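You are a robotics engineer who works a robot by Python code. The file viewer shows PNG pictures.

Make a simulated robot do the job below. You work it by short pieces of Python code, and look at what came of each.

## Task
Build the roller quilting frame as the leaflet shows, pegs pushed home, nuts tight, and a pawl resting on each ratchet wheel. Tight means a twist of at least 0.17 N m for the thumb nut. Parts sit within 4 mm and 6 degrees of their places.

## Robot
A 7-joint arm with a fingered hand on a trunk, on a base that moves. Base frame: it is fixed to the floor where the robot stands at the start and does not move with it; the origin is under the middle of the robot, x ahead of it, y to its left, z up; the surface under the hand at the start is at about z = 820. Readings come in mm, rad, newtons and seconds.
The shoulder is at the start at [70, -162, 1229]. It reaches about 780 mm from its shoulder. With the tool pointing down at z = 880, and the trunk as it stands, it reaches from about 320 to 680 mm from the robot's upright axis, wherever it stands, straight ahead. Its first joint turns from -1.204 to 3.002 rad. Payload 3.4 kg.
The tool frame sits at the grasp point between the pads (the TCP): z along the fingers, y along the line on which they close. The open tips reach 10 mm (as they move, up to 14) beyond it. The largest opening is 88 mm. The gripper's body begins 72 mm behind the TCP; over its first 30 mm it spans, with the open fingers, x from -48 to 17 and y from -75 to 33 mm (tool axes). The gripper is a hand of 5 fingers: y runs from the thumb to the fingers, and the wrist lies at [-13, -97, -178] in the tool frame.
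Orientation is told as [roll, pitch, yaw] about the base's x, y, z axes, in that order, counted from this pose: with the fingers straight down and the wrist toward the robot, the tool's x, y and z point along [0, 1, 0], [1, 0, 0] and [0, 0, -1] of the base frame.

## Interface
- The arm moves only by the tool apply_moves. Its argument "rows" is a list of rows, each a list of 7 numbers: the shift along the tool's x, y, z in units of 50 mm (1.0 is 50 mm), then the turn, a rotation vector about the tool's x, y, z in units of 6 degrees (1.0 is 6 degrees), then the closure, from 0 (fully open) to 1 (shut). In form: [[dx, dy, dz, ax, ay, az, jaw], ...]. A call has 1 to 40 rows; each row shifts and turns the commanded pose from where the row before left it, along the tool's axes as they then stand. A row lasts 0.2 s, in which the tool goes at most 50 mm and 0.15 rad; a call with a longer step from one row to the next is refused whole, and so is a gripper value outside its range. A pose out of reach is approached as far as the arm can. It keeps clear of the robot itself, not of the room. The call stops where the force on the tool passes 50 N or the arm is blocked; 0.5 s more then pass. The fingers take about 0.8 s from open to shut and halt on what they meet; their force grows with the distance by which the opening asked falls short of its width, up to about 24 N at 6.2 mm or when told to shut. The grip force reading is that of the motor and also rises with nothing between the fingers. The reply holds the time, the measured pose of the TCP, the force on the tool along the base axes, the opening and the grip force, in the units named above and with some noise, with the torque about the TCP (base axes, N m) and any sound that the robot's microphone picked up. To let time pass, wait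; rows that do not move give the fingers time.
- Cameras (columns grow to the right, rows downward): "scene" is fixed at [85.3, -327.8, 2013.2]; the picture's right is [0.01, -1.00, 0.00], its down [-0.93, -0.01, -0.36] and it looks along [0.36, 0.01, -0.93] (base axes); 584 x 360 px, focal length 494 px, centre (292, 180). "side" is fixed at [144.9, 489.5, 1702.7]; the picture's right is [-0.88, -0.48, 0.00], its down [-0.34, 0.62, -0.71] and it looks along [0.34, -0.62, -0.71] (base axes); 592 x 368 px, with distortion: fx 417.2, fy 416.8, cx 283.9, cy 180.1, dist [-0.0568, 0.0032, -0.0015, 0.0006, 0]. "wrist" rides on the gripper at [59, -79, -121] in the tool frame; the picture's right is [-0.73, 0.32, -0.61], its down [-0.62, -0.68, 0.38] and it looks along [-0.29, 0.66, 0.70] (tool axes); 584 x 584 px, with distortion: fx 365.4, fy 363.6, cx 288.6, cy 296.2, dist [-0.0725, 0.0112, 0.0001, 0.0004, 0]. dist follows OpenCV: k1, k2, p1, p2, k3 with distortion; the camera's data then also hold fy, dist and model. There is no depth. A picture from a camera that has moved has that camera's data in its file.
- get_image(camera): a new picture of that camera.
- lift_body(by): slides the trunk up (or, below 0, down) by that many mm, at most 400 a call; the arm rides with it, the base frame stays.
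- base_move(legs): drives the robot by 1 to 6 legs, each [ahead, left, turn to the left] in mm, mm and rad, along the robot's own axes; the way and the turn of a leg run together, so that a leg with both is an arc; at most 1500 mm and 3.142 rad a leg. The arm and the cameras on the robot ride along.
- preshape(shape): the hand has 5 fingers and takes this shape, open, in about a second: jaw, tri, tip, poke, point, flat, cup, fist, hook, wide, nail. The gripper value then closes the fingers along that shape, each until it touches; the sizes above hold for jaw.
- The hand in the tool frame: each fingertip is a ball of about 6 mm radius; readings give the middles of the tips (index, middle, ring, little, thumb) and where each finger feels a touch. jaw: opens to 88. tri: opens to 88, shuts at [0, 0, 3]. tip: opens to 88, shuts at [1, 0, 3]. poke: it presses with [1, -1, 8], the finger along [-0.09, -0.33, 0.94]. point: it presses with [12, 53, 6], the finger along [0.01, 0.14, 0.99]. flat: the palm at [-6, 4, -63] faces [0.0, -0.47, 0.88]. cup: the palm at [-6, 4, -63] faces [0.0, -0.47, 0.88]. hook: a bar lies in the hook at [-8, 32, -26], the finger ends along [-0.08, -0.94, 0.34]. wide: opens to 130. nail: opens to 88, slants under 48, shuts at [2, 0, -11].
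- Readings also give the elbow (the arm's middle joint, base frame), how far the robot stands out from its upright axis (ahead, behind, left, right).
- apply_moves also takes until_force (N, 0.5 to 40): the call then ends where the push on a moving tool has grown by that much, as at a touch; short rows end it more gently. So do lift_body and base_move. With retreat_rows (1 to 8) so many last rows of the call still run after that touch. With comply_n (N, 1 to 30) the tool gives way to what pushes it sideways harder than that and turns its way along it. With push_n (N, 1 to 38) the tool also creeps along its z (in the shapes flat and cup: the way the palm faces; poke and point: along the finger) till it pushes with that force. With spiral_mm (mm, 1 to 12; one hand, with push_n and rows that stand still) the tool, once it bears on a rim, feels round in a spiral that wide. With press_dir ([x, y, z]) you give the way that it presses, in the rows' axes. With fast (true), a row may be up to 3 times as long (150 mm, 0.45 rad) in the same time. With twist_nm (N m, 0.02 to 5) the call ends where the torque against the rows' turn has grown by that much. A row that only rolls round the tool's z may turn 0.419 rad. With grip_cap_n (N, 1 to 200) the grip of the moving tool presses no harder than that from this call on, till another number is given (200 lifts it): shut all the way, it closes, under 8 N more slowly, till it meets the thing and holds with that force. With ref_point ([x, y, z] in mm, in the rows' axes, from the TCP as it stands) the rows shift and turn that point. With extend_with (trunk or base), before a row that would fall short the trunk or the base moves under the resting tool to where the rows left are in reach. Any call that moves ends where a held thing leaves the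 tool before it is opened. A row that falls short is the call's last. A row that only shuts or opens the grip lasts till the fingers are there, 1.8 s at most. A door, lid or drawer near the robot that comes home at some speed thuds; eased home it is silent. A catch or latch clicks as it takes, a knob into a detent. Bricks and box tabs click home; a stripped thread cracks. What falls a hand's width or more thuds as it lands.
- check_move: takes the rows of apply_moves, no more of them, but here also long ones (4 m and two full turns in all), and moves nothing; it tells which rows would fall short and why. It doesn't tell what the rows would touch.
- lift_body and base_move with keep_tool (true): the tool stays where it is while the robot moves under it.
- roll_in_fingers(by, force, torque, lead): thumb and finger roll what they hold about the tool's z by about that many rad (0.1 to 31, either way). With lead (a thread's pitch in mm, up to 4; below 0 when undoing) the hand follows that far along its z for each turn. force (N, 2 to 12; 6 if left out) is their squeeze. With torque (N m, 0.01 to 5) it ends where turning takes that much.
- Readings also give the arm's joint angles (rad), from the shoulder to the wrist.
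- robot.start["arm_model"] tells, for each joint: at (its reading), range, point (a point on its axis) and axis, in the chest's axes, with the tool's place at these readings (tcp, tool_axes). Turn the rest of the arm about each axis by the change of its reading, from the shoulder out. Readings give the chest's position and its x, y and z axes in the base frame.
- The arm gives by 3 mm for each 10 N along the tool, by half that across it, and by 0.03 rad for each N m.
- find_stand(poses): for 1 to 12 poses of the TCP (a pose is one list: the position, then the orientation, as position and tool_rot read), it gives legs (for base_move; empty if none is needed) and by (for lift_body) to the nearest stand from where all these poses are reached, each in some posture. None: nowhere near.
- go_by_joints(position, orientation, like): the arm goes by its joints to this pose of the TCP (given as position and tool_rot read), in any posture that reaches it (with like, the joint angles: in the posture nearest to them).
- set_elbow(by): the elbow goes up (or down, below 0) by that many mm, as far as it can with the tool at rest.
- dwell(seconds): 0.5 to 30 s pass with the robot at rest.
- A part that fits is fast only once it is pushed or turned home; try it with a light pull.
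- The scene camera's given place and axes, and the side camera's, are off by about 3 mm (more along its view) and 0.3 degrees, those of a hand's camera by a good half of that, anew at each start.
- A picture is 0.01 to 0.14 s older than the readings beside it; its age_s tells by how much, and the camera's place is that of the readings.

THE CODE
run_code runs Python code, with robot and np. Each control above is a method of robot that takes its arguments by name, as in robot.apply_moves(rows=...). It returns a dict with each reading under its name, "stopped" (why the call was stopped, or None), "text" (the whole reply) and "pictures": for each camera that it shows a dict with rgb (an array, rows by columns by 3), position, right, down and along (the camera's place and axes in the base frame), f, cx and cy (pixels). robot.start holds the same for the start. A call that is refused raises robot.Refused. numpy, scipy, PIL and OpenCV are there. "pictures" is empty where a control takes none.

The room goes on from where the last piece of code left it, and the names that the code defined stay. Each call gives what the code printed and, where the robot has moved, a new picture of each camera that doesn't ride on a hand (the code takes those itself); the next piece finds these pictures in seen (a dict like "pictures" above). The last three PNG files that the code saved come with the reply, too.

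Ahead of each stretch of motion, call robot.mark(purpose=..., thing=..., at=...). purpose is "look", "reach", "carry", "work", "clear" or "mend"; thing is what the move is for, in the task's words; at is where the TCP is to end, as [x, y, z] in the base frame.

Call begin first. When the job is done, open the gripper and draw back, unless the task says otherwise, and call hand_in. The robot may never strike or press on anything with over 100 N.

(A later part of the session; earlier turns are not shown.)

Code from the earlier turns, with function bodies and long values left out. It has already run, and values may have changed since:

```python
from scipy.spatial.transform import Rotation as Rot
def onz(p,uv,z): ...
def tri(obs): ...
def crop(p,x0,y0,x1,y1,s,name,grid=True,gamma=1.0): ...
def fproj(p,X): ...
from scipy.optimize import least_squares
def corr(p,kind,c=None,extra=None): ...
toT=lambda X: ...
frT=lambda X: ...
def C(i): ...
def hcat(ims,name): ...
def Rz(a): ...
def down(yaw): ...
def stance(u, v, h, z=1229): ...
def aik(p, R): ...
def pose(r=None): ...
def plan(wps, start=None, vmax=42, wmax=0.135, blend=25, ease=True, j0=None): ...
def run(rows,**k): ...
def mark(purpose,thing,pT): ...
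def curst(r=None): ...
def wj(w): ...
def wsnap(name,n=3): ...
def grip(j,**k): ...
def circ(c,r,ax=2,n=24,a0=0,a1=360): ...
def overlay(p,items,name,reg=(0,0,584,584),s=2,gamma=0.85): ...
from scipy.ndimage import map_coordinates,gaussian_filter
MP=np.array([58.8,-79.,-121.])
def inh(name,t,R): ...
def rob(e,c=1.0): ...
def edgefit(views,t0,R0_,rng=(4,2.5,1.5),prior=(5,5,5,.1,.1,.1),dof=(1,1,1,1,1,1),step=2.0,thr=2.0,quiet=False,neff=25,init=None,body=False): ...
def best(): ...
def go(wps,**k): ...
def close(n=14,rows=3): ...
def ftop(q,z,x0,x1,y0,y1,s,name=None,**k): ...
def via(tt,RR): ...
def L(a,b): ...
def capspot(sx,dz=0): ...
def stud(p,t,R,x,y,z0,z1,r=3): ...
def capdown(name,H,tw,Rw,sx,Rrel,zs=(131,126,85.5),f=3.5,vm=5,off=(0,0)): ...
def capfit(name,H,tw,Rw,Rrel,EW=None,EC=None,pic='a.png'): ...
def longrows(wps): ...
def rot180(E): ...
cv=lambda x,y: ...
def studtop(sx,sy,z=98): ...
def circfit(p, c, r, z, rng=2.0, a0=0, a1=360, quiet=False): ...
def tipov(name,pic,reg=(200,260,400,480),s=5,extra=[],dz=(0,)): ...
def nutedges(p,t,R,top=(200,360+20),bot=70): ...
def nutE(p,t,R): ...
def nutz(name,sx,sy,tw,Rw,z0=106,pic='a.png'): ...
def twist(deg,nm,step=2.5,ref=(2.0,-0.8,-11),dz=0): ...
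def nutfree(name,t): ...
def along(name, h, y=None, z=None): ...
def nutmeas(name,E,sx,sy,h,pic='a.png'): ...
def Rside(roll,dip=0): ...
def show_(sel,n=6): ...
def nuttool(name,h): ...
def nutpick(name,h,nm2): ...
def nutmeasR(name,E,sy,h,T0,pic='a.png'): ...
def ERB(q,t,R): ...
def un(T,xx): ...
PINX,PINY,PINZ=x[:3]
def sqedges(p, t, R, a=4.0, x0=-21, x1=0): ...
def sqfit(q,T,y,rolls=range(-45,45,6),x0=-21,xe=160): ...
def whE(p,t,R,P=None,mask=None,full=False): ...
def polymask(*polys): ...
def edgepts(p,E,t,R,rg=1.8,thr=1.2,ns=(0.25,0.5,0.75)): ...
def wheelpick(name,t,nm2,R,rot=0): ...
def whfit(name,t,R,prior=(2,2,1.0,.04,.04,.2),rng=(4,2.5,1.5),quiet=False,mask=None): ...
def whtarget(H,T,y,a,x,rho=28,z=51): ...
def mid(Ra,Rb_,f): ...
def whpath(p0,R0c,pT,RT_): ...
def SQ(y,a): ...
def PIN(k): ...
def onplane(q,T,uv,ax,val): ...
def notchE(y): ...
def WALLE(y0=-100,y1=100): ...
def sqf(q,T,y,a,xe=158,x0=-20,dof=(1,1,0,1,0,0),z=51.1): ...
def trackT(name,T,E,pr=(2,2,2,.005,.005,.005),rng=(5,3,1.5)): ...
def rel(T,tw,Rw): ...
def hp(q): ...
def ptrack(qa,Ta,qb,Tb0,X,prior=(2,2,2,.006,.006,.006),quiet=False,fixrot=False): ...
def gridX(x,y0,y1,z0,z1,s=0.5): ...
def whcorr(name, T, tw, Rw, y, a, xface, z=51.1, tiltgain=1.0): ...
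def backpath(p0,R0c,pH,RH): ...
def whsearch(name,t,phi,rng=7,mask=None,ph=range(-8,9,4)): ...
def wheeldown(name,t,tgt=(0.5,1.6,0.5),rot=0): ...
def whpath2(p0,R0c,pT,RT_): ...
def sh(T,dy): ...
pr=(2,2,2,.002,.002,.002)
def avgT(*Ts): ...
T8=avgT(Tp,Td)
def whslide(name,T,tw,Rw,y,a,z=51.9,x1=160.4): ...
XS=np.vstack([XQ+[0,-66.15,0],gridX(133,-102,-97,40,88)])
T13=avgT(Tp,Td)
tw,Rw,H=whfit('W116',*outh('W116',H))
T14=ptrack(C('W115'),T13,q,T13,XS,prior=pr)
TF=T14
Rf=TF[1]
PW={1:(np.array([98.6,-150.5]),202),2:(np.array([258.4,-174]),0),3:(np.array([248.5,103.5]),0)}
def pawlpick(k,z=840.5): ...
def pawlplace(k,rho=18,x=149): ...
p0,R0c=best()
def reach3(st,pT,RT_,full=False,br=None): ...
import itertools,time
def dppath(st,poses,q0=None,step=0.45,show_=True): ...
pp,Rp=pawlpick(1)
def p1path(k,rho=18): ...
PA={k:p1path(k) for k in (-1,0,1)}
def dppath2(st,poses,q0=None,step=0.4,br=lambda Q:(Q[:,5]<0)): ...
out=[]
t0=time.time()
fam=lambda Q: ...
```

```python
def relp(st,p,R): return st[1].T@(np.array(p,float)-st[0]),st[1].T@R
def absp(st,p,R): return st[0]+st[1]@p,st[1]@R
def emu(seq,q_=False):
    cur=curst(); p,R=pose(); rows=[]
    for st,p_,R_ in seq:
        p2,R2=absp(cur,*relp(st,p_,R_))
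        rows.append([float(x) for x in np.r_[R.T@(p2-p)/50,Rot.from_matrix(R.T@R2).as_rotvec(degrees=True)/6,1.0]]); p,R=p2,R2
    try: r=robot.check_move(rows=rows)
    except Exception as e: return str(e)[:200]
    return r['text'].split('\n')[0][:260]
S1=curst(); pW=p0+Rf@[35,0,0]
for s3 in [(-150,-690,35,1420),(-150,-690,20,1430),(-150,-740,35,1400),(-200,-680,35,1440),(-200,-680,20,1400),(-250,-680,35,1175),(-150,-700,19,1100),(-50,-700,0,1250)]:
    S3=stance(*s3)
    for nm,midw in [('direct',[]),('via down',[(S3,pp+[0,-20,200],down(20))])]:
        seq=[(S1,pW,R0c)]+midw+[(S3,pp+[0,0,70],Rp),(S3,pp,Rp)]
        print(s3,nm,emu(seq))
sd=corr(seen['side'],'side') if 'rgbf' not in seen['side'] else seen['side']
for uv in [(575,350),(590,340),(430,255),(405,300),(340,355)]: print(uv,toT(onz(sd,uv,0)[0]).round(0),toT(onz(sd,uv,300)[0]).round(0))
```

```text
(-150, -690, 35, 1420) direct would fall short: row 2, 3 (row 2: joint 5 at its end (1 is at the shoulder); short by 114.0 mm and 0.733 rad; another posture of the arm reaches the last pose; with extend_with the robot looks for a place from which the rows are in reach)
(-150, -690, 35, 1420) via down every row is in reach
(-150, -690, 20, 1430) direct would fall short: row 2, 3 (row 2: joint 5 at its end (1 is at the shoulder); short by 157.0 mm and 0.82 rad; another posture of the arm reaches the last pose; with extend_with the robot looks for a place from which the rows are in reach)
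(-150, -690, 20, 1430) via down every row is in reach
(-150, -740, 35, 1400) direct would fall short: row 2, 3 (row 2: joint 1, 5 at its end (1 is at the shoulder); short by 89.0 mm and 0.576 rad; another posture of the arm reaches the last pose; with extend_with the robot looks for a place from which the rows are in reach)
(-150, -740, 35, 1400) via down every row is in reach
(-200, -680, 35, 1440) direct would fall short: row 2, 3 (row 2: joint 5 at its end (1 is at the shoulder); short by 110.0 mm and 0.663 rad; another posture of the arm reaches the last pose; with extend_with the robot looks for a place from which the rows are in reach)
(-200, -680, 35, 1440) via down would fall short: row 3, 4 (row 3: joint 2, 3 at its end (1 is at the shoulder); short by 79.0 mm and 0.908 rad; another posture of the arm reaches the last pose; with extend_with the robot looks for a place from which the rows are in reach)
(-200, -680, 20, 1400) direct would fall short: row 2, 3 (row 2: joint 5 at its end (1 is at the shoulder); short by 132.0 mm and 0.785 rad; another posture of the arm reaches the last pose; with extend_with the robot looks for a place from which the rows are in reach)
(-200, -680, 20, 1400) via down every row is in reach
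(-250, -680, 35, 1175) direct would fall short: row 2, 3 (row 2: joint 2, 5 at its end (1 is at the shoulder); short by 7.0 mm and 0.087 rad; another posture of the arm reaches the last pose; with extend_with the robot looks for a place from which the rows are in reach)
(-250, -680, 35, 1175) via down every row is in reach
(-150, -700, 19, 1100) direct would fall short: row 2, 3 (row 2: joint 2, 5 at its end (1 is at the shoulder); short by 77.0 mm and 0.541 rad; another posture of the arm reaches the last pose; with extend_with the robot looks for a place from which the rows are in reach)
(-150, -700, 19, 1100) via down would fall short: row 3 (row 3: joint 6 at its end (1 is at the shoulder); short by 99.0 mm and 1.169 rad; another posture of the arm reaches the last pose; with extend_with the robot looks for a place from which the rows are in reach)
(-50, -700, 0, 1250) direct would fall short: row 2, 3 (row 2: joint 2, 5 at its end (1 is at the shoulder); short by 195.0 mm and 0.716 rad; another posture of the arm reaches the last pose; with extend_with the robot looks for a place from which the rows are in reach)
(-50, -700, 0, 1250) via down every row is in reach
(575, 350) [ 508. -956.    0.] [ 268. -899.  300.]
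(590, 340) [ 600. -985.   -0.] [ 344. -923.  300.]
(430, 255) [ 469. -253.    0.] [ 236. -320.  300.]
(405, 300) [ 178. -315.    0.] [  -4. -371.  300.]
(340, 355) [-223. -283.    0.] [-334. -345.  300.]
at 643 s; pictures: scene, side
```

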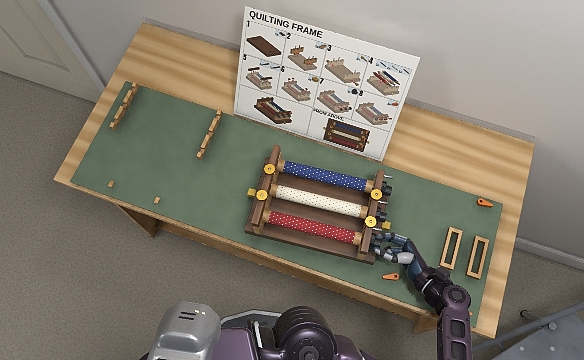

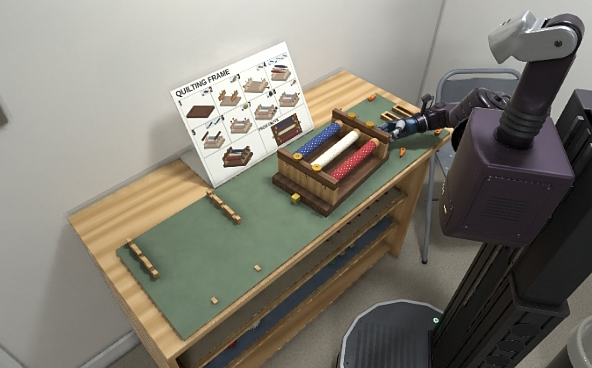

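```python
c1,a1=PW[1]; d1=np.array([np.cos(np.radians(a1)),np.sin(np.radians(a1))])
ppx,Rpx=np.r_[c1+10*d1,840.5],down(a1-180)
def placeX(rho,x=149,k=1):
    R=Rside(rho); return TF[0]+TF[1]@[x,PINY+66*k,PINZ]-R@[-10,0,0],R
for s in [None,(-150,-531,35,1250),(-150,-531,35,1325),(100,-520,27,1175),(100,-520,27,1250),(100,-520,19,1325),(30,-520,19,1300)]:
    S=S1 if s is None else stance(*s)
    for rho in (-10,-22):
        pl,Rl=placeX(rho)
        seq=[(S1,pW,R0c),(S,ppx+[10,10,110],mid(R0c,Rpx,0.8)),(S,ppx+[0,0,50],Rpx),(S,ppx,Rpx),(S,ppx+[0,0,50],Rpx),(S,pl+Rf@[50,0,10],Rl),(S,pl,Rl)]
        print(s,rho,'%.2f %.2f'%(reach3(S,ppx,Rpx),reach3(S,pl,Rl)),emu(seq)[:120])
q=C('W107')
for uv,z in [((117,336),101),((104,472),101)]: print(onplane(q,T8,uv,0,125))
```

```text
None -10 0.22 0.25 every row is in reach
None -22 0.22 0.15 every row is in reach
(-150, -531, 35, 1250) -10 0.42 0.09 would fall short: row 6 (row 6: joint 6 at its end (1 is at the shoulder); short by 11.0 mm and 0.087 rad; another postu
(-150, -531, 35, 1250) -22 0.42 -0.12 would fall short: row 6, 7 (row 6: joint 6 at its end (1 is at the shoulder); short by 27.0 mm and 0.192 rad; the last p
(-150, -531, 35, 1325) -10 0.47 -9.00 would fall short: row 6, 7 (row 6: joint 6 at its end (1 is at the shoulder); short by 50.0 mm and 0.349 rad; the last p
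(-150, -531, 35, 1325) -22 0.47 -9.00 would fall short: row 6, 7 (row 6: joint 6 at its end (1 is at the shoulder); short by 62.0 mm and 0.454 rad; the last p
(100, -520, 27, 1175) -10 -9.00 0.84 would fall short: row 2, 3, 4, 5, 6, 7 (row 2: joint 4 at its end (1 is at the shoulder); short by 90.0 mm and 0.471 rad
(100, -520, 27, 1175) -22 -9.00 0.68 would fall short: row 2, 3, 4, 5, 6, 7 (row 2: joint 4 at its end (1 is at the shoulder); short by 90.0 mm and 0.471 rad
(100, -520, 27, 1250) -10 0.09 0.68 would fall short: row 2, 3, 4, 5, 6, 7 (row 2: joint 4, 5 at its end (1 is at the shoulder); short by 51.0 mm and 0.262 
(100, -520, 27, 1250) -22 0.09 0.51 would fall short: row 2, 3, 4, 5, 6, 7 (row 2: joint 4, 5 at its end (1 is at the shoulder); short by 51.0 mm and 0.262 
(100, -520, 19, 1325) -10 0.38 0.43 would fall short: row 2, 3, 4, 5, 6, 7 (row 2: joint 2, 3 at its end (1 is at the shoulder); short by 171.0 mm and 0.733
(100, -520, 19, 1325) -22 0.38 -9.00 would fall short: row 2, 3, 4, 5, 6, 7 (row 2: joint 2, 3 at its end (1 is at the shoulder); short by 171.0 mm and 0.733
(30, -520, 19, 1300) -10 0.37 0.44 every row is in reach
(30, -520, 19, 1300) -22 0.37 0.24 every row is in reach
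[125.    32.78 100.2 ]
[125.   -33.43  99.9 ]
at 643 s; pictures: scene, side
```

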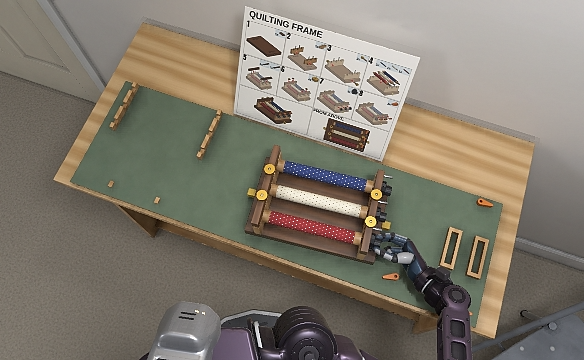

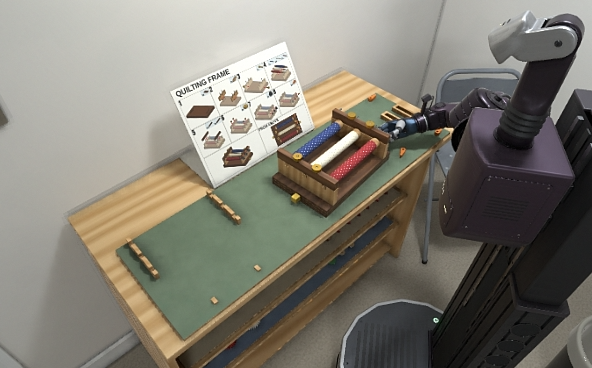

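```python
p0,R0c=best(); Rf=TF[1]
mark('clear','ratchet wheel',p0+Rf@[32,0,0])
grip(wj(38))
r=go([(p0+Rf@[32,0,2],R0c,None)],vmax=16,until_force=4)
q=wsnap('W117',8)
T15=ptrack(C('W115'),T13,q,T14,XS,prior=pr)
t_,R_,_=whfit('W117',tw+T15[0]-T14[0],Rw,prior=(2,2,2,.05,.05,.2),mask=lambda u,v:u>232 and v>395); rel(T15,t_,R_)
crop(q,80,60,480,560,2.6,'a.png',gamma=0.7)
p0,R0c=best()
wp=[(p0+Rf@[20,-8,8],mid(R0c,Rpx,0.1),None),(ppx+[8,8,85],mid(R0c,Rpx,0.7),None),(ppx+[0,0,55],Rpx,wj(28)),(ppx+[0,0,36],None,None)]
rows,ps=plan(wp,start=(p0,R0c))
for p_,R_,j_ in ps: print(p_.round(0),R_[:,2].round(2),'cam',(p_+R_@MP).round(0))
print(robot.check_move(rows=rows)['text'].split('\n')[0])
```

```text
t 644.3 stop None | T [  30.32 -109.06  904.7 ] yaw 3.88 z [-1.   -0.07  0.  ] | F [-0.7   0.18 -0.5 ] M [-0.03 -0.02 -0.02] w 39.4 g 0.0 q [ 2.04  2.48 -2.39  1.76  2.62 -0.86  0.1 ]
    mean force: [-0.16, -0.84, -0.38]
    joints allow a turn about the tool's z of: [1.745, -0.524]
t 646.0 stop None | T [  64.13 -103.73  906.6 ] yaw 4.05 z [-1.   -0.07  0.01] | F [0.97 0.86 0.  ] M [ 0.04 -0.05  0.  ] w 39.2 g 0.0 q [ 2.04  2.46 -2.34  1.64  2.65 -0.98  0.08]
    joints allow a turn about the tool's z of: [1.571, -0.698]
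shift [-0.09  0.8  -0.54] rot [ 0.02  0.03 -0.04] corr 0.66 n 6126
t [  33.18 -107.6   904.48] rpy [-89.77  18.75 -84.08] n 273 / 298 med 0.27 sd [0.15 0.4  0.64 0.51 0.54 0.55]
in hand [-2.79 -1.01 29.57] axis [ 0.02  0.03 -1.  ] ang 44.1
hub [160.76 -65.56  51.38] disc face [134.36 -65.58  51.33] tilt y,z deg [0.05 0.1 ] roll 19.4
[  71. -106.  910.] [-0.99 -0.09 -0.05] cam [ 191. -141. 1003.]
[  83. -110.  915.] [-0.98 -0.13 -0.17] cam [ 194. -145. 1019.]
[  86. -115.  916.] [-0.94 -0.16 -0.28] cam [ 186. -151. 1031.]
[  88. -120.  918.] [-0.9  -0.19 -0.4 ] cam [ 176. -158. 1040.]
[  89. -124.  919.] [-0.84 -0.21 -0.5 ] cam [ 166. -165. 1049.]
[  91. -129.  920.] [-0.77 -0.21 -0.6 ] cam [ 155. -174. 1055.]
[  93. -134.  922.] [-0.69 -0.21 -0.69] cam [ 144. -184. 1061.]
[  95. -139.  923.] [-0.6  -0.2  -0.78] cam [ 133. -194. 1064.]
[  96. -143.  925.] [-0.5  -0.18 -0.85] cam [ 122. -205. 1066.]
[  96. -147.  922.] [-0.39 -0.16 -0.91] cam [ 109. -215. 1062.]
[  95. -149.  915.] [-0.28 -0.12 -0.95] cam [  96. -225. 1051.]
[  92. -151.  907.] [-0.17 -0.08 -0.98] cam [  83. -234. 1039.]
[  90. -153.  899.] [-0.06 -0.03 -1.  ] cam [  71. -244. 1025.]
[  89. -154.  888.] [-0. -0. -1.] cam [  65. -249. 1009.]
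[  89. -154.  876.] [ 0.  0. -1.] cam [  64. -250.  998.]
every row is in reach
at 646 s; pictures: scene, side, a.png
```

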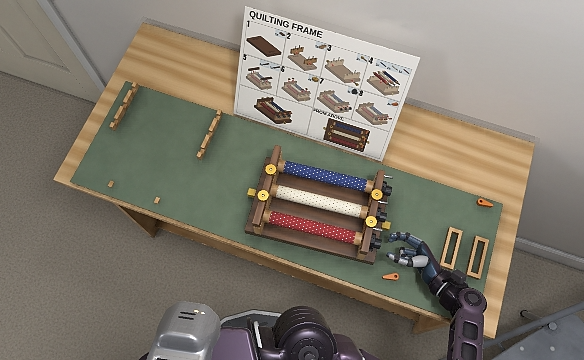

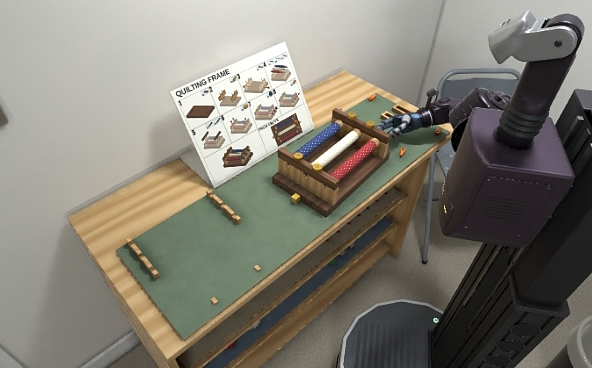

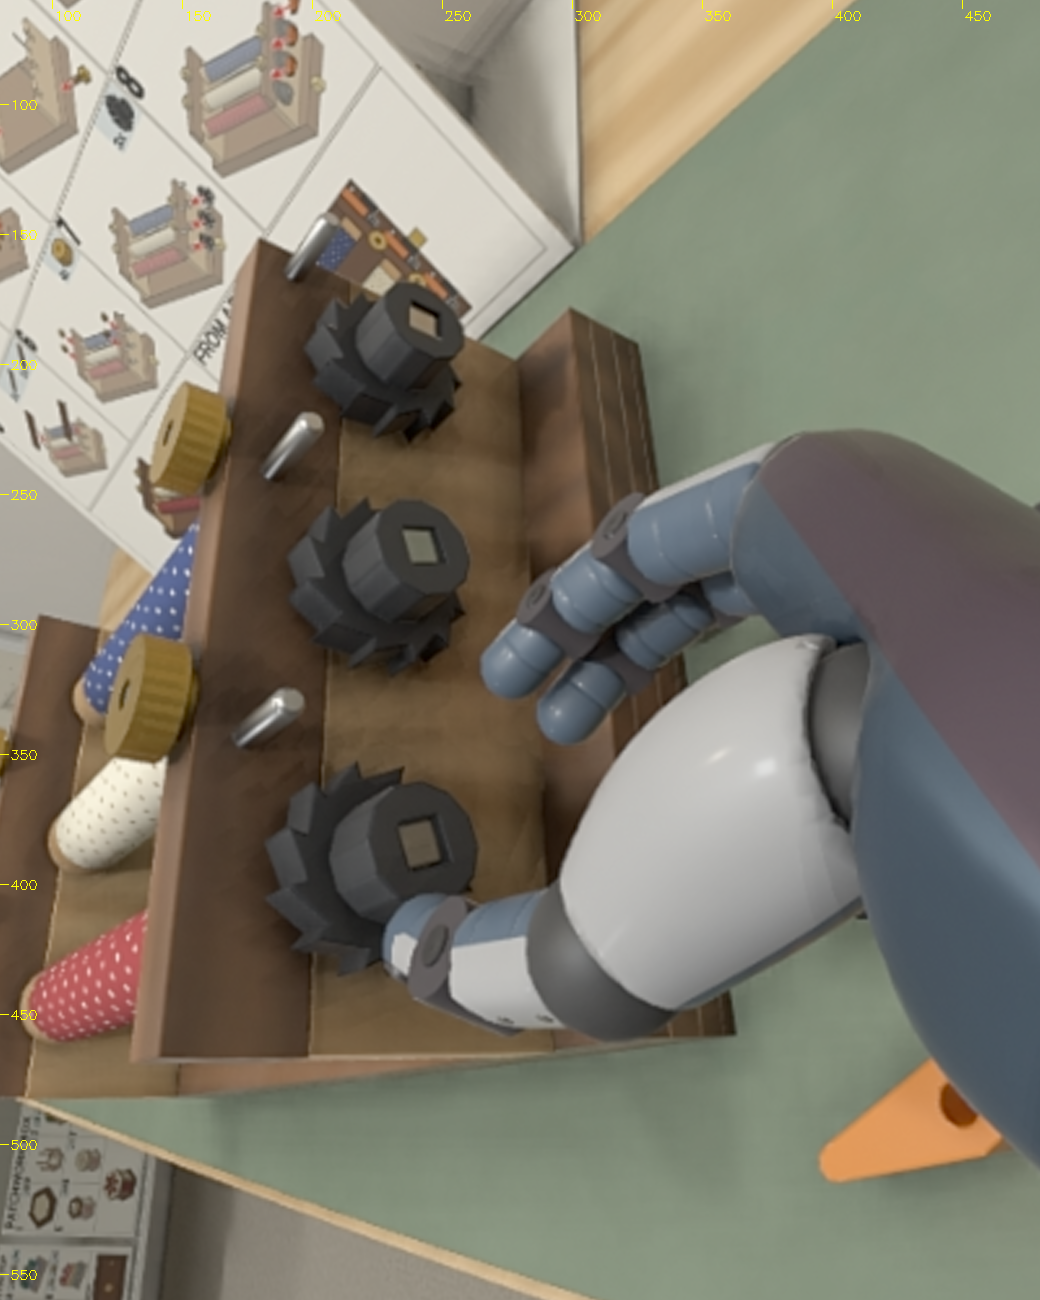

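```python
TF=avgT(T14,T15); Rf=TF[1]
mark('reach','pawl',ppx)
r=run(rows)
q=wsnap('W118',8)
crop(q,150,300,330,460,6,'a.png',gamma=0.9); print(r['fingertips'])
```

```text
t 649.5 stop None | T [  88.69 -154.91  876.1 ] yaw 22.15 z [ 0.    0.01 -1.  ] | F [-0.19 -0.38  0.6 ] M [ 0.02  0.01 -0.02] w 29.7 g 0.1 q [ 1.45  2.45 -2.1   2.38  0.85 -0.48  0.46]
    joints allow a turn about the tool's z of: [0.349, -4.538]
[[7.0, 20.3, 2.9], [-7.1, 20.1, 3.6], [-20.4, -5.7, -47.0], [-29.9, -6.0, -51.6], [-0.3, -20.4, 2.4]]
at 650 s; pictures: scene, side, a.png
```

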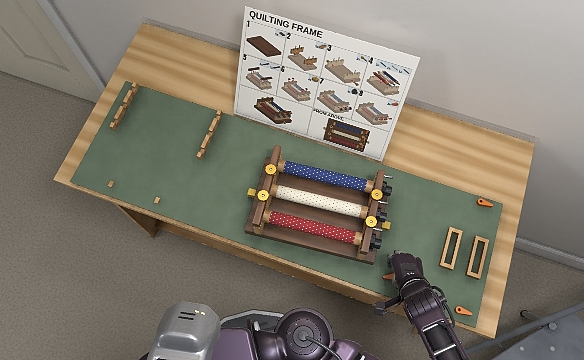

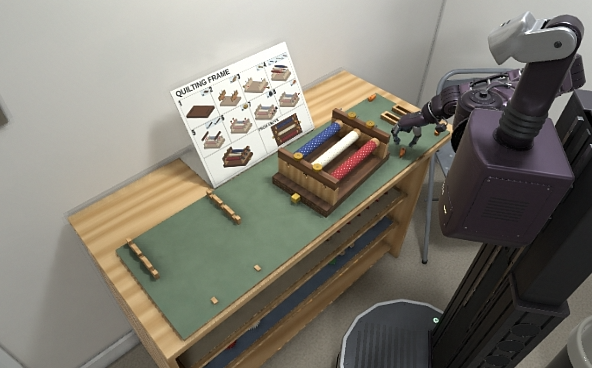

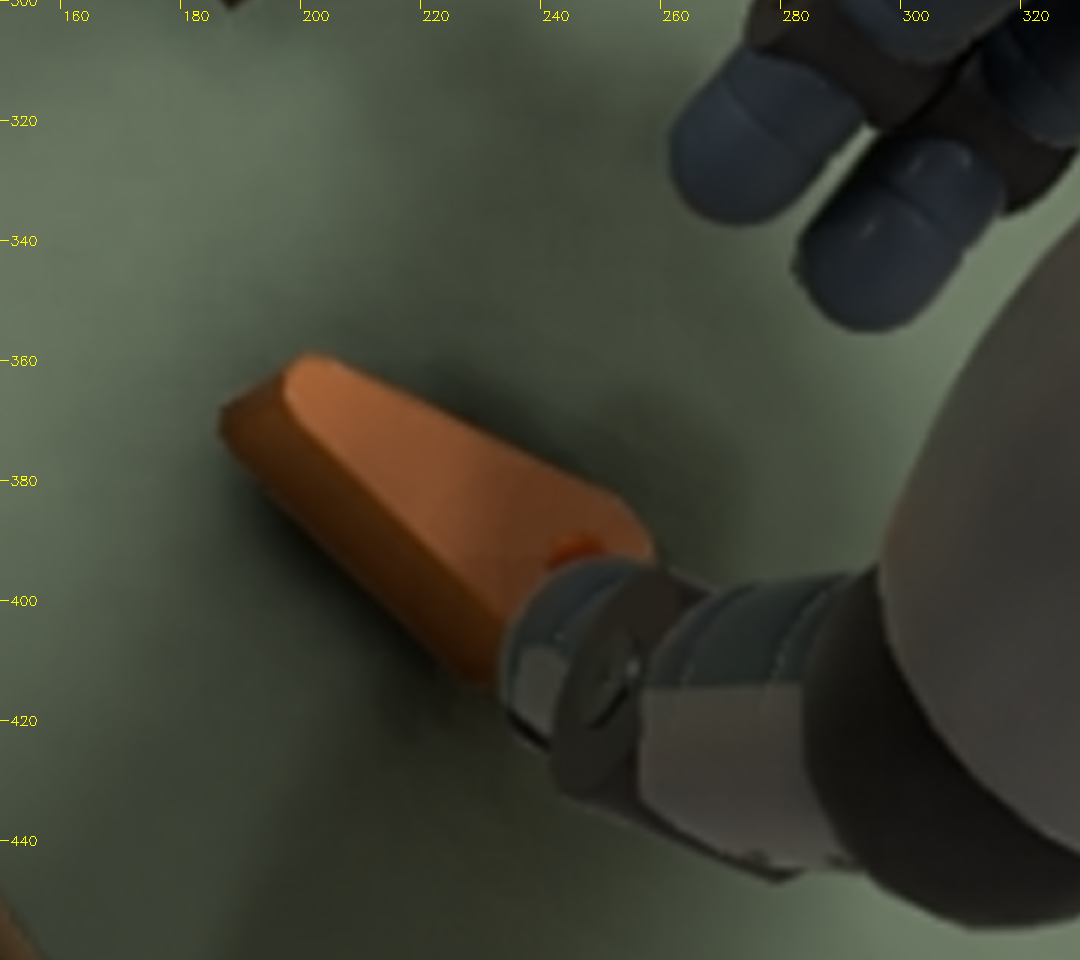

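```python
PP=dict(r1=8.1,r2=3.1,Ln=28.,th=10.,rh=3.4)
def pwoutline(P):
    b=np.degrees(np.arccos((P['r1']-P['r2'])/P['Ln']))
    a1=np.radians(np.linspace(b,360-b,13)); a2=np.radians(np.linspace(-b,b,7))
    A=np.c_[P['r1']*np.cos(a1),P['r1']*np.sin(a1)]; B=np.c_[P['Ln']+P['r2']*np.cos(a2),P['r2']*np.sin(a2)]
    f=np.linspace(0,1,9)[1:-1,None]
    return np.vstack([A,A[-1]+f*(B[0]-A[-1]),B,B[-1]+f*(A[0]-B[-1])])
def pwE(p,t,R,P=None,mask=None):
    P=P or PP; c=R.T@(toT(p['position'])-t); O_=pwoutline(P); n=len(O_); E=[]; fc=[]
    for i in range(n):
        A,B=O_[i],O_[(i+1)%n]; nn=np.array([B[1]-A[1],A[0]-B[0]]); nn/=np.linalg.norm(nn); d=c[:2]-(A+B)/2; f=nn@d/np.linalg.norm(d); fc.append(f)
        E.append((np.r_[A,0],np.r_[B,0]))
        if f>0.25: E.append((np.r_[A,-P['th']],np.r_[B,-P['th']]))
    for i in range(n):
        if fc[i]*fc[i-1]<0:
            for z in (0,.5): E.append((np.r_[O_[i],-z*P['th']],np.r_[O_[i],-(z+.5)*P['th']]))
    E=np.vstack([np.array(E),circ((0,0,0),P['rh'],2,12)])
    if mask is not None:
        u,v=fproj(p,frT(E.mean(1)@R.T+t)); E=E[[not mask(a_,b_) for a_,b_ in zip(u,v)]]
    return E
def orange(q):
    a=q['rgbf']; s=(a[...,0]-0.5*(a[...,1]+a[...,2]))/(a.sum(2)+20); return s
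def fmask(q,grow=2.5,reg=(190,290,340,460)):
    # masks what lies on the fingers: bluish or grey-dark finger pixels are given by polygons instead
    pass
def pwfit(name,t,R,mask,prior=(2,2,1.0,.03,.03,.2),rng=(4,2.5,1.5),quiet=False,P=None):
    q=C(name)
    t,R=edgefit([(q,pwE(q,t,R,P,mask))],t,R,rng=rng,step=0.6,thr=1.2,body=True,prior=prior,quiet=True)
    t,R=edgefit([(q,pwE(q,t,R,P,mask))],t,R,rng=(1.8,1.5),step=0.6,thr=1.2,body=True,prior=prior,quiet=quiet)
    H=inh(name,t,R)
    if not quiet: print('in hand',H[0],'axis',H[1][:,2],'tail ang %.1f'%np.degrees(np.arctan2(H[1][1,0],H[1][0,0])))
    return t,R,H
m118=polymask([(233,412),(237,401),(246,394),(257,393),(300,393),(300,450),(233,450)])
q=C('W118')
tp=toT(onz(q,(203,365),836)[0]); hb=toT(onz(q,(245,396),836)[0]); print(tp,hb,np.linalg.norm(tp-hb))
ang=np.degrees(np.arctan2(*(tp-hb)[1::-1])); t=tp-28*Rz(ang)[:,0]
t,R,h=pwfit('W118',t,Rz(ang),m118,prior=(2,2,1.5,.005,.005,.2))
a=overlay(q,[(pwE(q,t,R,mask=m118),t,R)],None,(175,345,275,425),9,gamma=0.7)
q2=C('W117'); b=overlay(q2,[(pwE(q2,t,R),t,R)],None,(385,450,485,530),9,gamma=0.9)
hcat([a,b],'a.png')
```

```text
[  72.36 -159.7   836.  ] [  97.96 -149.58  836.  ] 27.530495023470436
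t [  98.37 -149.56  837.43] rpy [   0.03    0.08 -157.08] n 117 / 164 med 0.07 sd [0.28 0.51 0.97 0.28 0.28 0.37]
in hand [-11.82   0.36  40.33] axis [-0.  0. -1.] tail ang -0.7
at 650 s; pictures: a.png
```

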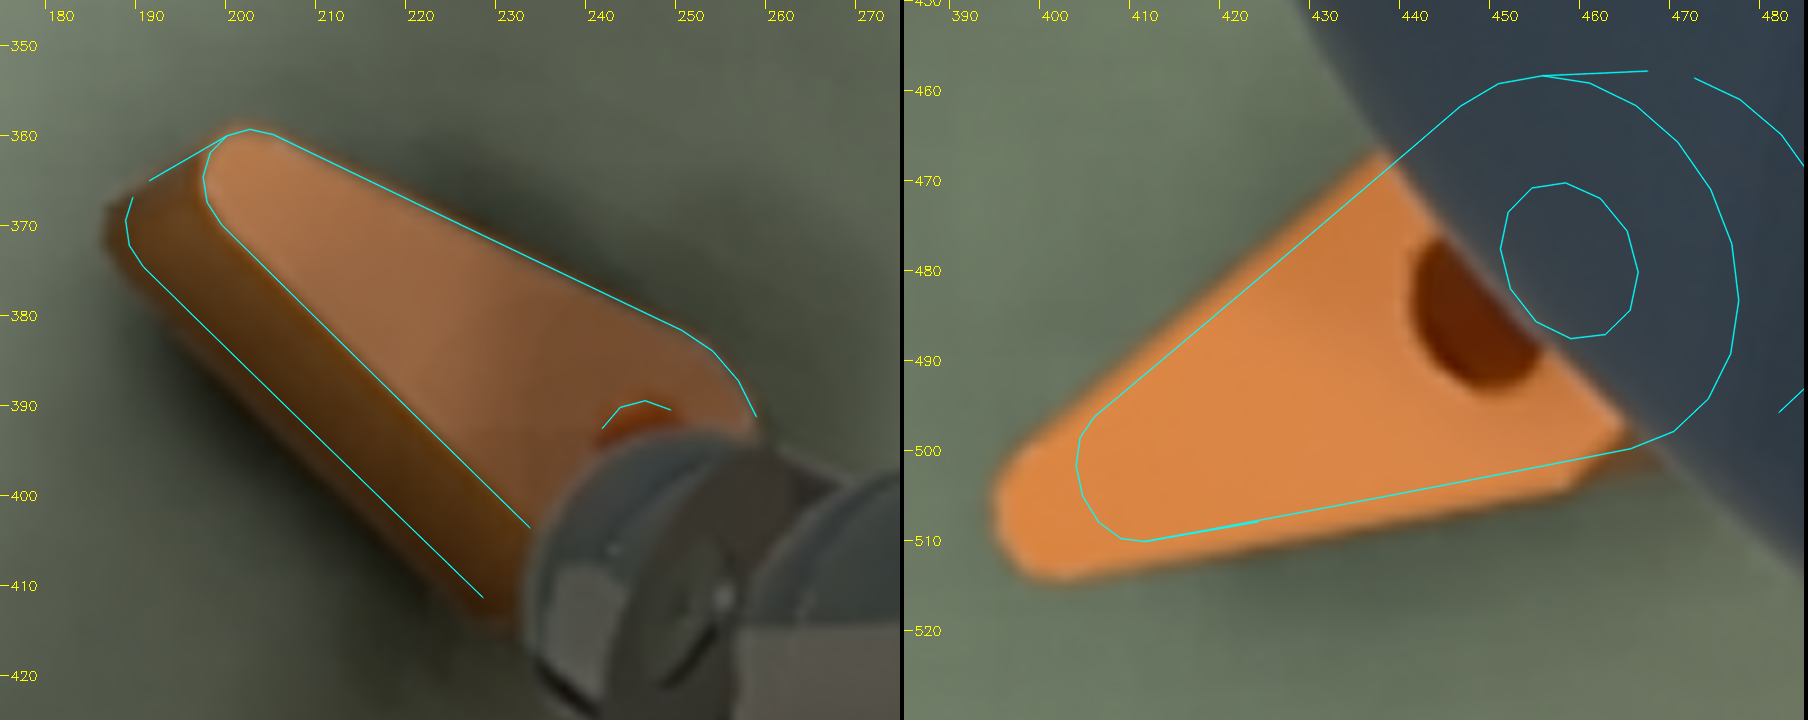

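```python
X,e=tri([(C('W118'),(202.8,364.7)),(C('W117'),(402,505.7))]); print(toT(X),e)
X2,e=tri([(C('W118'),(246.5,396)),(C('W117'),(449,484.3))]); print(toT(X2),e,np.linalg.norm(X-X2))
def edgeoff(q,E,t,R,rg=3,thr=1.0,step=0.6):
    img=np.sqrt(gaussian_filter(q['rgbf'],(0.6,0.6,0))+4)*16
    X=E.mean(1); D=E[:,1]-E[:,0]; D/=np.linalg.norm(D,axis=1,keepdims=True)
    a=np.c_[fproj(q,frT(X@R.T+t))]; d=np.c_[fproj(q,frT((X+.2*D)@R.T+t))]-a; d/=np.linalg.norm(d,axis=1,keepdims=True); nn=np.c_[-d[:,1],d[:,0]]
    ks=np.arange(-rg-.5,rg+.51,.125); pr_=0
    for o in(-1,0,1):
        G=a[:,None]+ks[None,:,None]*nn[:,None]+o*d[:,None]; pr_=pr_+np.stack([map_coordinates(img[...,c],[G[...,1],G[...,0]],order=1,mode='nearest') for c in range(3)],-1)/3
    g=np.linalg.norm(pr_[:,8:]-pr_[:,:-8],axis=2); kk=ks[4:-4]; i=g.argmax(1); gm=g.max(1)
    wv=np.clip(g-.8*gm[:,None],0,None)*(np.abs(kk[None]-kk[i][:,None])<1.2); off=(wv*kk).sum(1)/(wv.sum(1)+1e-9)
    return a+off[:,None]*nn,nn,(gm>thr)&(i>0)&(i<len(kk)-1)
def pwshape(views,P,free=('r1','r2','th','rh'),its=(4,2.5,1.5,1.5),zp=1.0):
    # views: list of [name,t,R,mask]; each has its own place, all level
    P=dict(P)
    for rg in its:
        D=[]
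        for nm,t,R,mk in views:
            q=C(nm); E=pwE(q,t,R,P); u,v=fproj(q,frT(E.mean(1)@R.T+t)); tg,nn,ok=edgeoff(q,E,t,R,rg); ok&=np.array([not mk(a,b) for a,b in zip(u,v)])
            J=[]
            for k in free:
                P2=dict(P); P2[k]+=0.01; E2=pwE(q,t,R,P2); J.append((E2.mean(1)-E.mean(1))/0.01 if E2.shape==E.shape else 0*E.mean(1))
            D.append((q,E.mean(1)[ok],np.array(J)[:,ok],tg[ok],nn[ok],t,R))
        nf=len(free)
        def res(x):
            r=[]
            for i,(q,X,J,tg,nn,t,R) in enumerate(D):
                y=x[nf+4*i:nf+4*i+4]; XX=X+np.tensordot(x[:nf],J,1)
                r+=[rob(((np.c_[fproj(q,frT(XX@(Rz(y[3])@R).T+t+y[:3]))]-tg)*nn).sum(1),.5)/.4,[y[2]/zp*3]]
            return np.concatenate(r+[x[:nf]/2])
        x=least_squares(res,np.zeros(nf+4*len(D))).x
        for i,k in enumerate(free): P[k]+=x[i]
        for i,vw in enumerate(views): y=x[nf+4*i:nf+4*i+4]; vw[1]=vw[1]+y[:3]; vw[2]=Rz(y[3])@vw[2]
    print({k:round(float(v),2) for k,v in P.items()}); [print(v[0],v[1],np.degrees(np.arctan2(v[2][1,0],v[2][0,0]))) for v in views]
    return P
m117=polymask([(425,450),(436,465),(447,478),(466,496),(490,515),(490,440)])
zt=toT(X)[2]; tp7=toT(onz(q2,(402,505.7),zt)[0]); tp8=toT(onz(q,(202.8,364.7),zt)[0])
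V=[['W118',tp8-28*R[:,0],Rz(-157.1),m118],['W117',tp7-28*R[:,0],Rz(-157.1),m117]]
P1=pwshape(V,dict(PP,th=12.5),zp=0.3)
a=overlay(q,[(pwE(q,V[0][1],V[0][2],P1,mask=m118),V[0][1],V[0][2])],None,(175,345,275,425),9,gamma=0.7)
b=overlay(q2,[(pwE(q2,V[1][1],V[1][2],P1,mask=m117),V[1][1],V[1][2])],None,(385,450,485,530),9,gamma=0.9)
hcat([a,b],'a.png')
```

```text
[  71.49 -161.96  841.08] [array([ 0.47, -1.34]), array([1.18, 1.16])]
[  96.79 -151.94  841.94] [array([ 0.4 , -1.39]), array([1.43, 1.33])] 27.221360730306596
{'r1': 7.94, 'r2': 2.96, 'Ln': 28.0, 'th': 12.78, 'rh': 3.54}
W118 [  97.99 -151.78  841.12] -157.2494984578571
W117 [  95.64 -151.47  841.08] -157.25131007582542
at 650 s; pictures: a.png
```

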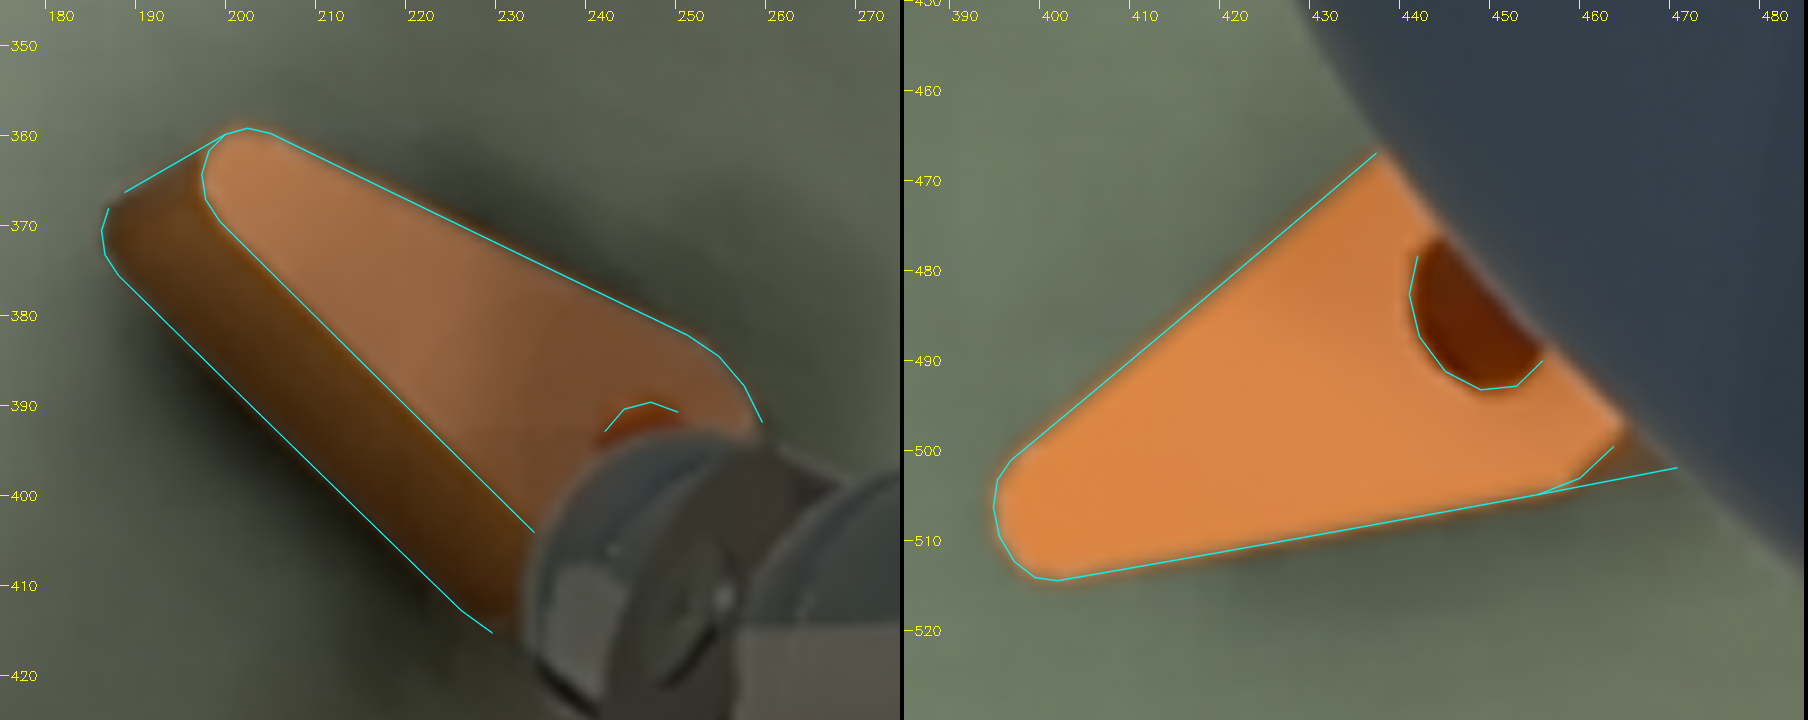

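```python
PP=dict(r1=8.0,r2=3.0,Ln=28.,th=12.9,rh=3.5)
t,R=V[0][1].copy(),V[0][2]
tt=toT(onz(q,np.array(fproj(q,frT(t))),840.0)[0]); print(tt,inh('W118',tt,R)[0])
r=wheeldown('W118',tt,tgt=(-10.0,0.8,2.3))
q=wsnap('W119',8); print(r['fingertips'])
overlay(q,[(pwE(q,t,R),t,R)],'a.png',(190,300,330,440),7,gamma=0.7);
```

```text
[  98.24 -151.07  840.  ] [-11.14  -0.99  37.75]
every row is in reach
t 651.4 stop None | T [  91.74 -155.77  841.5 ] yaw 22.15 z [ 0.    0.01 -1.  ] | F [-0.41 -0.04  0.4 ] M [-0.02  0.   -0.02] w 29.7 g 0.0 q [ 1.55  2.42 -2.27  2.3   0.71 -0.44  0.5 ]
    joints allow a turn about the tool's z of: [0.873, -4.887]
[[7.0, 20.3, 2.9], [-7.1, 20.1, 3.6], [-20.4, -5.7, -47.0], [-29.9, -6.0, -51.6], [-0.3, -20.4, 2.4]]
at 651 s; pictures: scene, side, a.png
```

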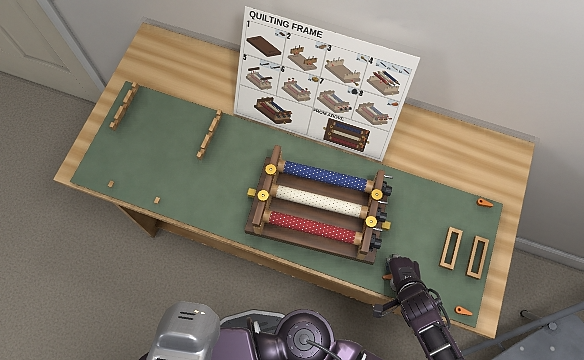

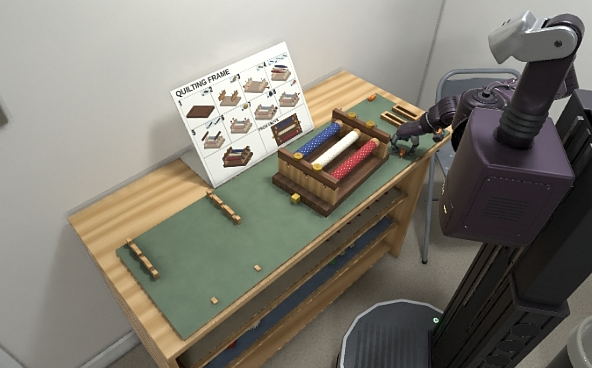

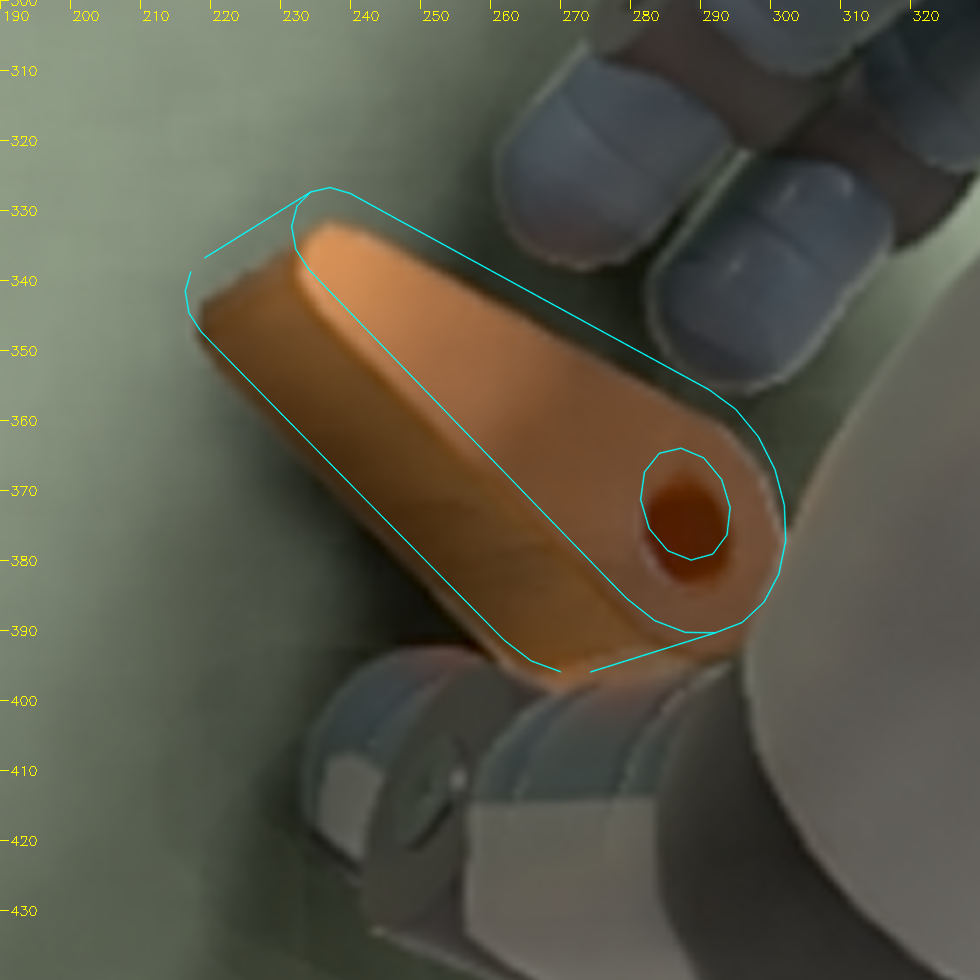

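```python
m119=polymask([(258,393),(268,400),(280,397),(296,393),(300,380),(320,380),(320,440),(230,440),(235,400),(245,393)])
hb=toT(onz(q,(288,376),840)[0])
V2=[['W119',hb,Rz(-157.2),m119]]
P2=pwshape(V2,PP,free=('r1','r2','th','rh','Ln'),zp=0.01)
t,R=V2[0][1:3]; print(inh('W119',t,R)[0])
V3=[['W118',tt,Rz(-157.2),m118]]; P3=pwshape(V3,P2,free=('r1','r2','th','rh','Ln'),zp=0.01)
overlay(q,[(pwE(q,t,R,P2),t,R)],'a.png',(205,320,315,410),10,gamma=0.7);
```

```text
{'r1': 8.15, 'r2': 2.96, 'Ln': 27.67, 'th': 12.57, 'rh': 3.28}
W119 [  99.76 -152.01  840.  ] -157.22000389751682
[-8.45 -0.05  1.4 ]
{'r1': 8.02, 'r2': 3.0, 'Ln': 27.79, 'th': 12.82, 'rh': 1.96}
W118 [  97.91 -151.19  840.  ] -157.19805799344837
at 651 s; pictures: a.png
```

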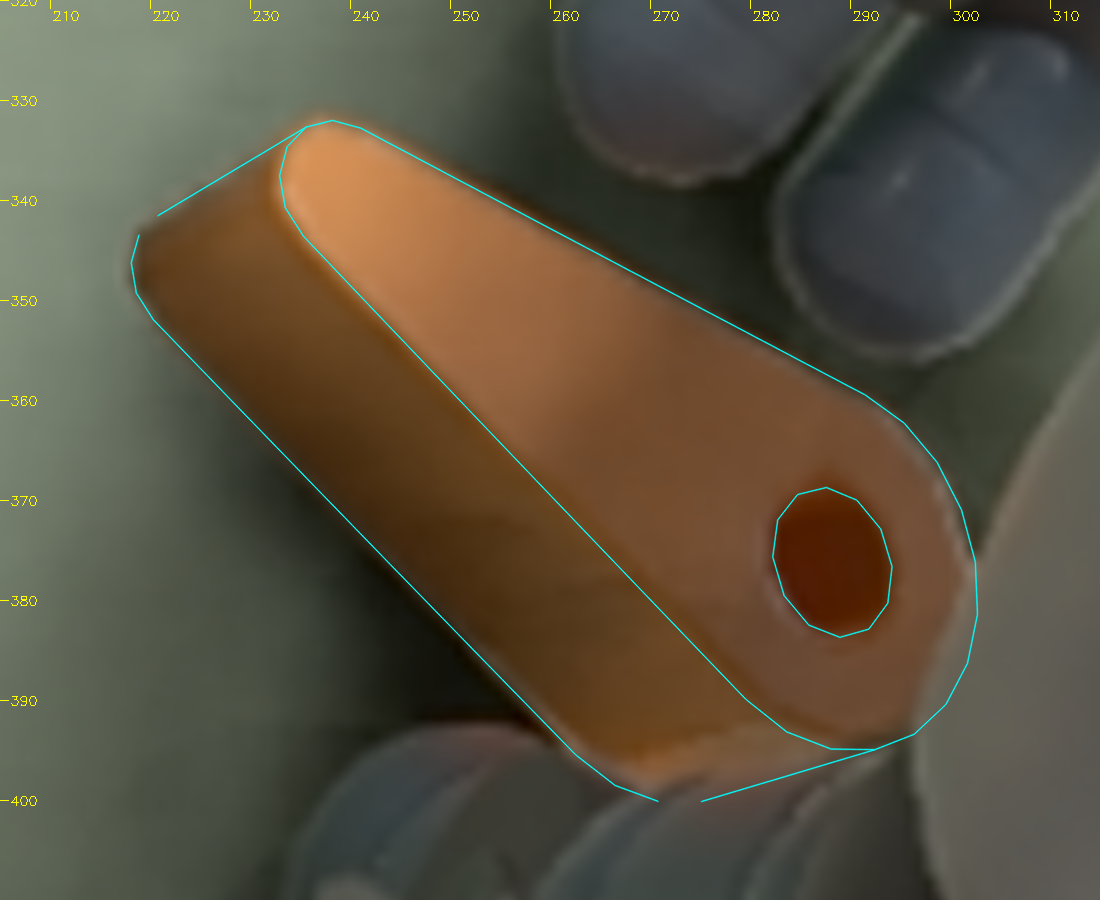

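```python
PP=dict(r1=8.15,r2=3.0,Ln=28.,th=12.8,rh=3.35)
r=close(8)
q=wsnap('W120',8)
t=toT(onz(q,np.array(fproj(q,frT(t))),838.5)[0])
overlay(q,[(pwE(q,t,R),t,R)],'a.png',(205,310,325,410),9,gamma=0.7);
```

```text
t 653.4 stop None | T [  91.55 -155.83  841.7 ] yaw 22.15 z [ 0.    0.01 -1.  ] | F [ 0.07 -0.51  0.1 ] M [-0.02  0.02  0.  ] w 9.3 g 8.2 q [ 1.55  2.42 -2.27  2.3   0.71 -0.44  0.5 ]
    mean force: [0.01, 0.12, 0.06]
    touch: [[5.9, 4.9, 3.3], [-8.0, 5.8, 4.1], -, -, [-1.1, -8.2, 1.9]]
    joints allow a turn about the tool's z of: [0.873, -4.887]
[[7.1, 8.8, 3.2], [-7.8, 10.0, 3.2], [-21.0, -6.0, -50.8], [-30.3, -5.9, -56.0], [0.1, -11.6, 1.3]]
at 653 s; pictures: scene, side, a.png
```

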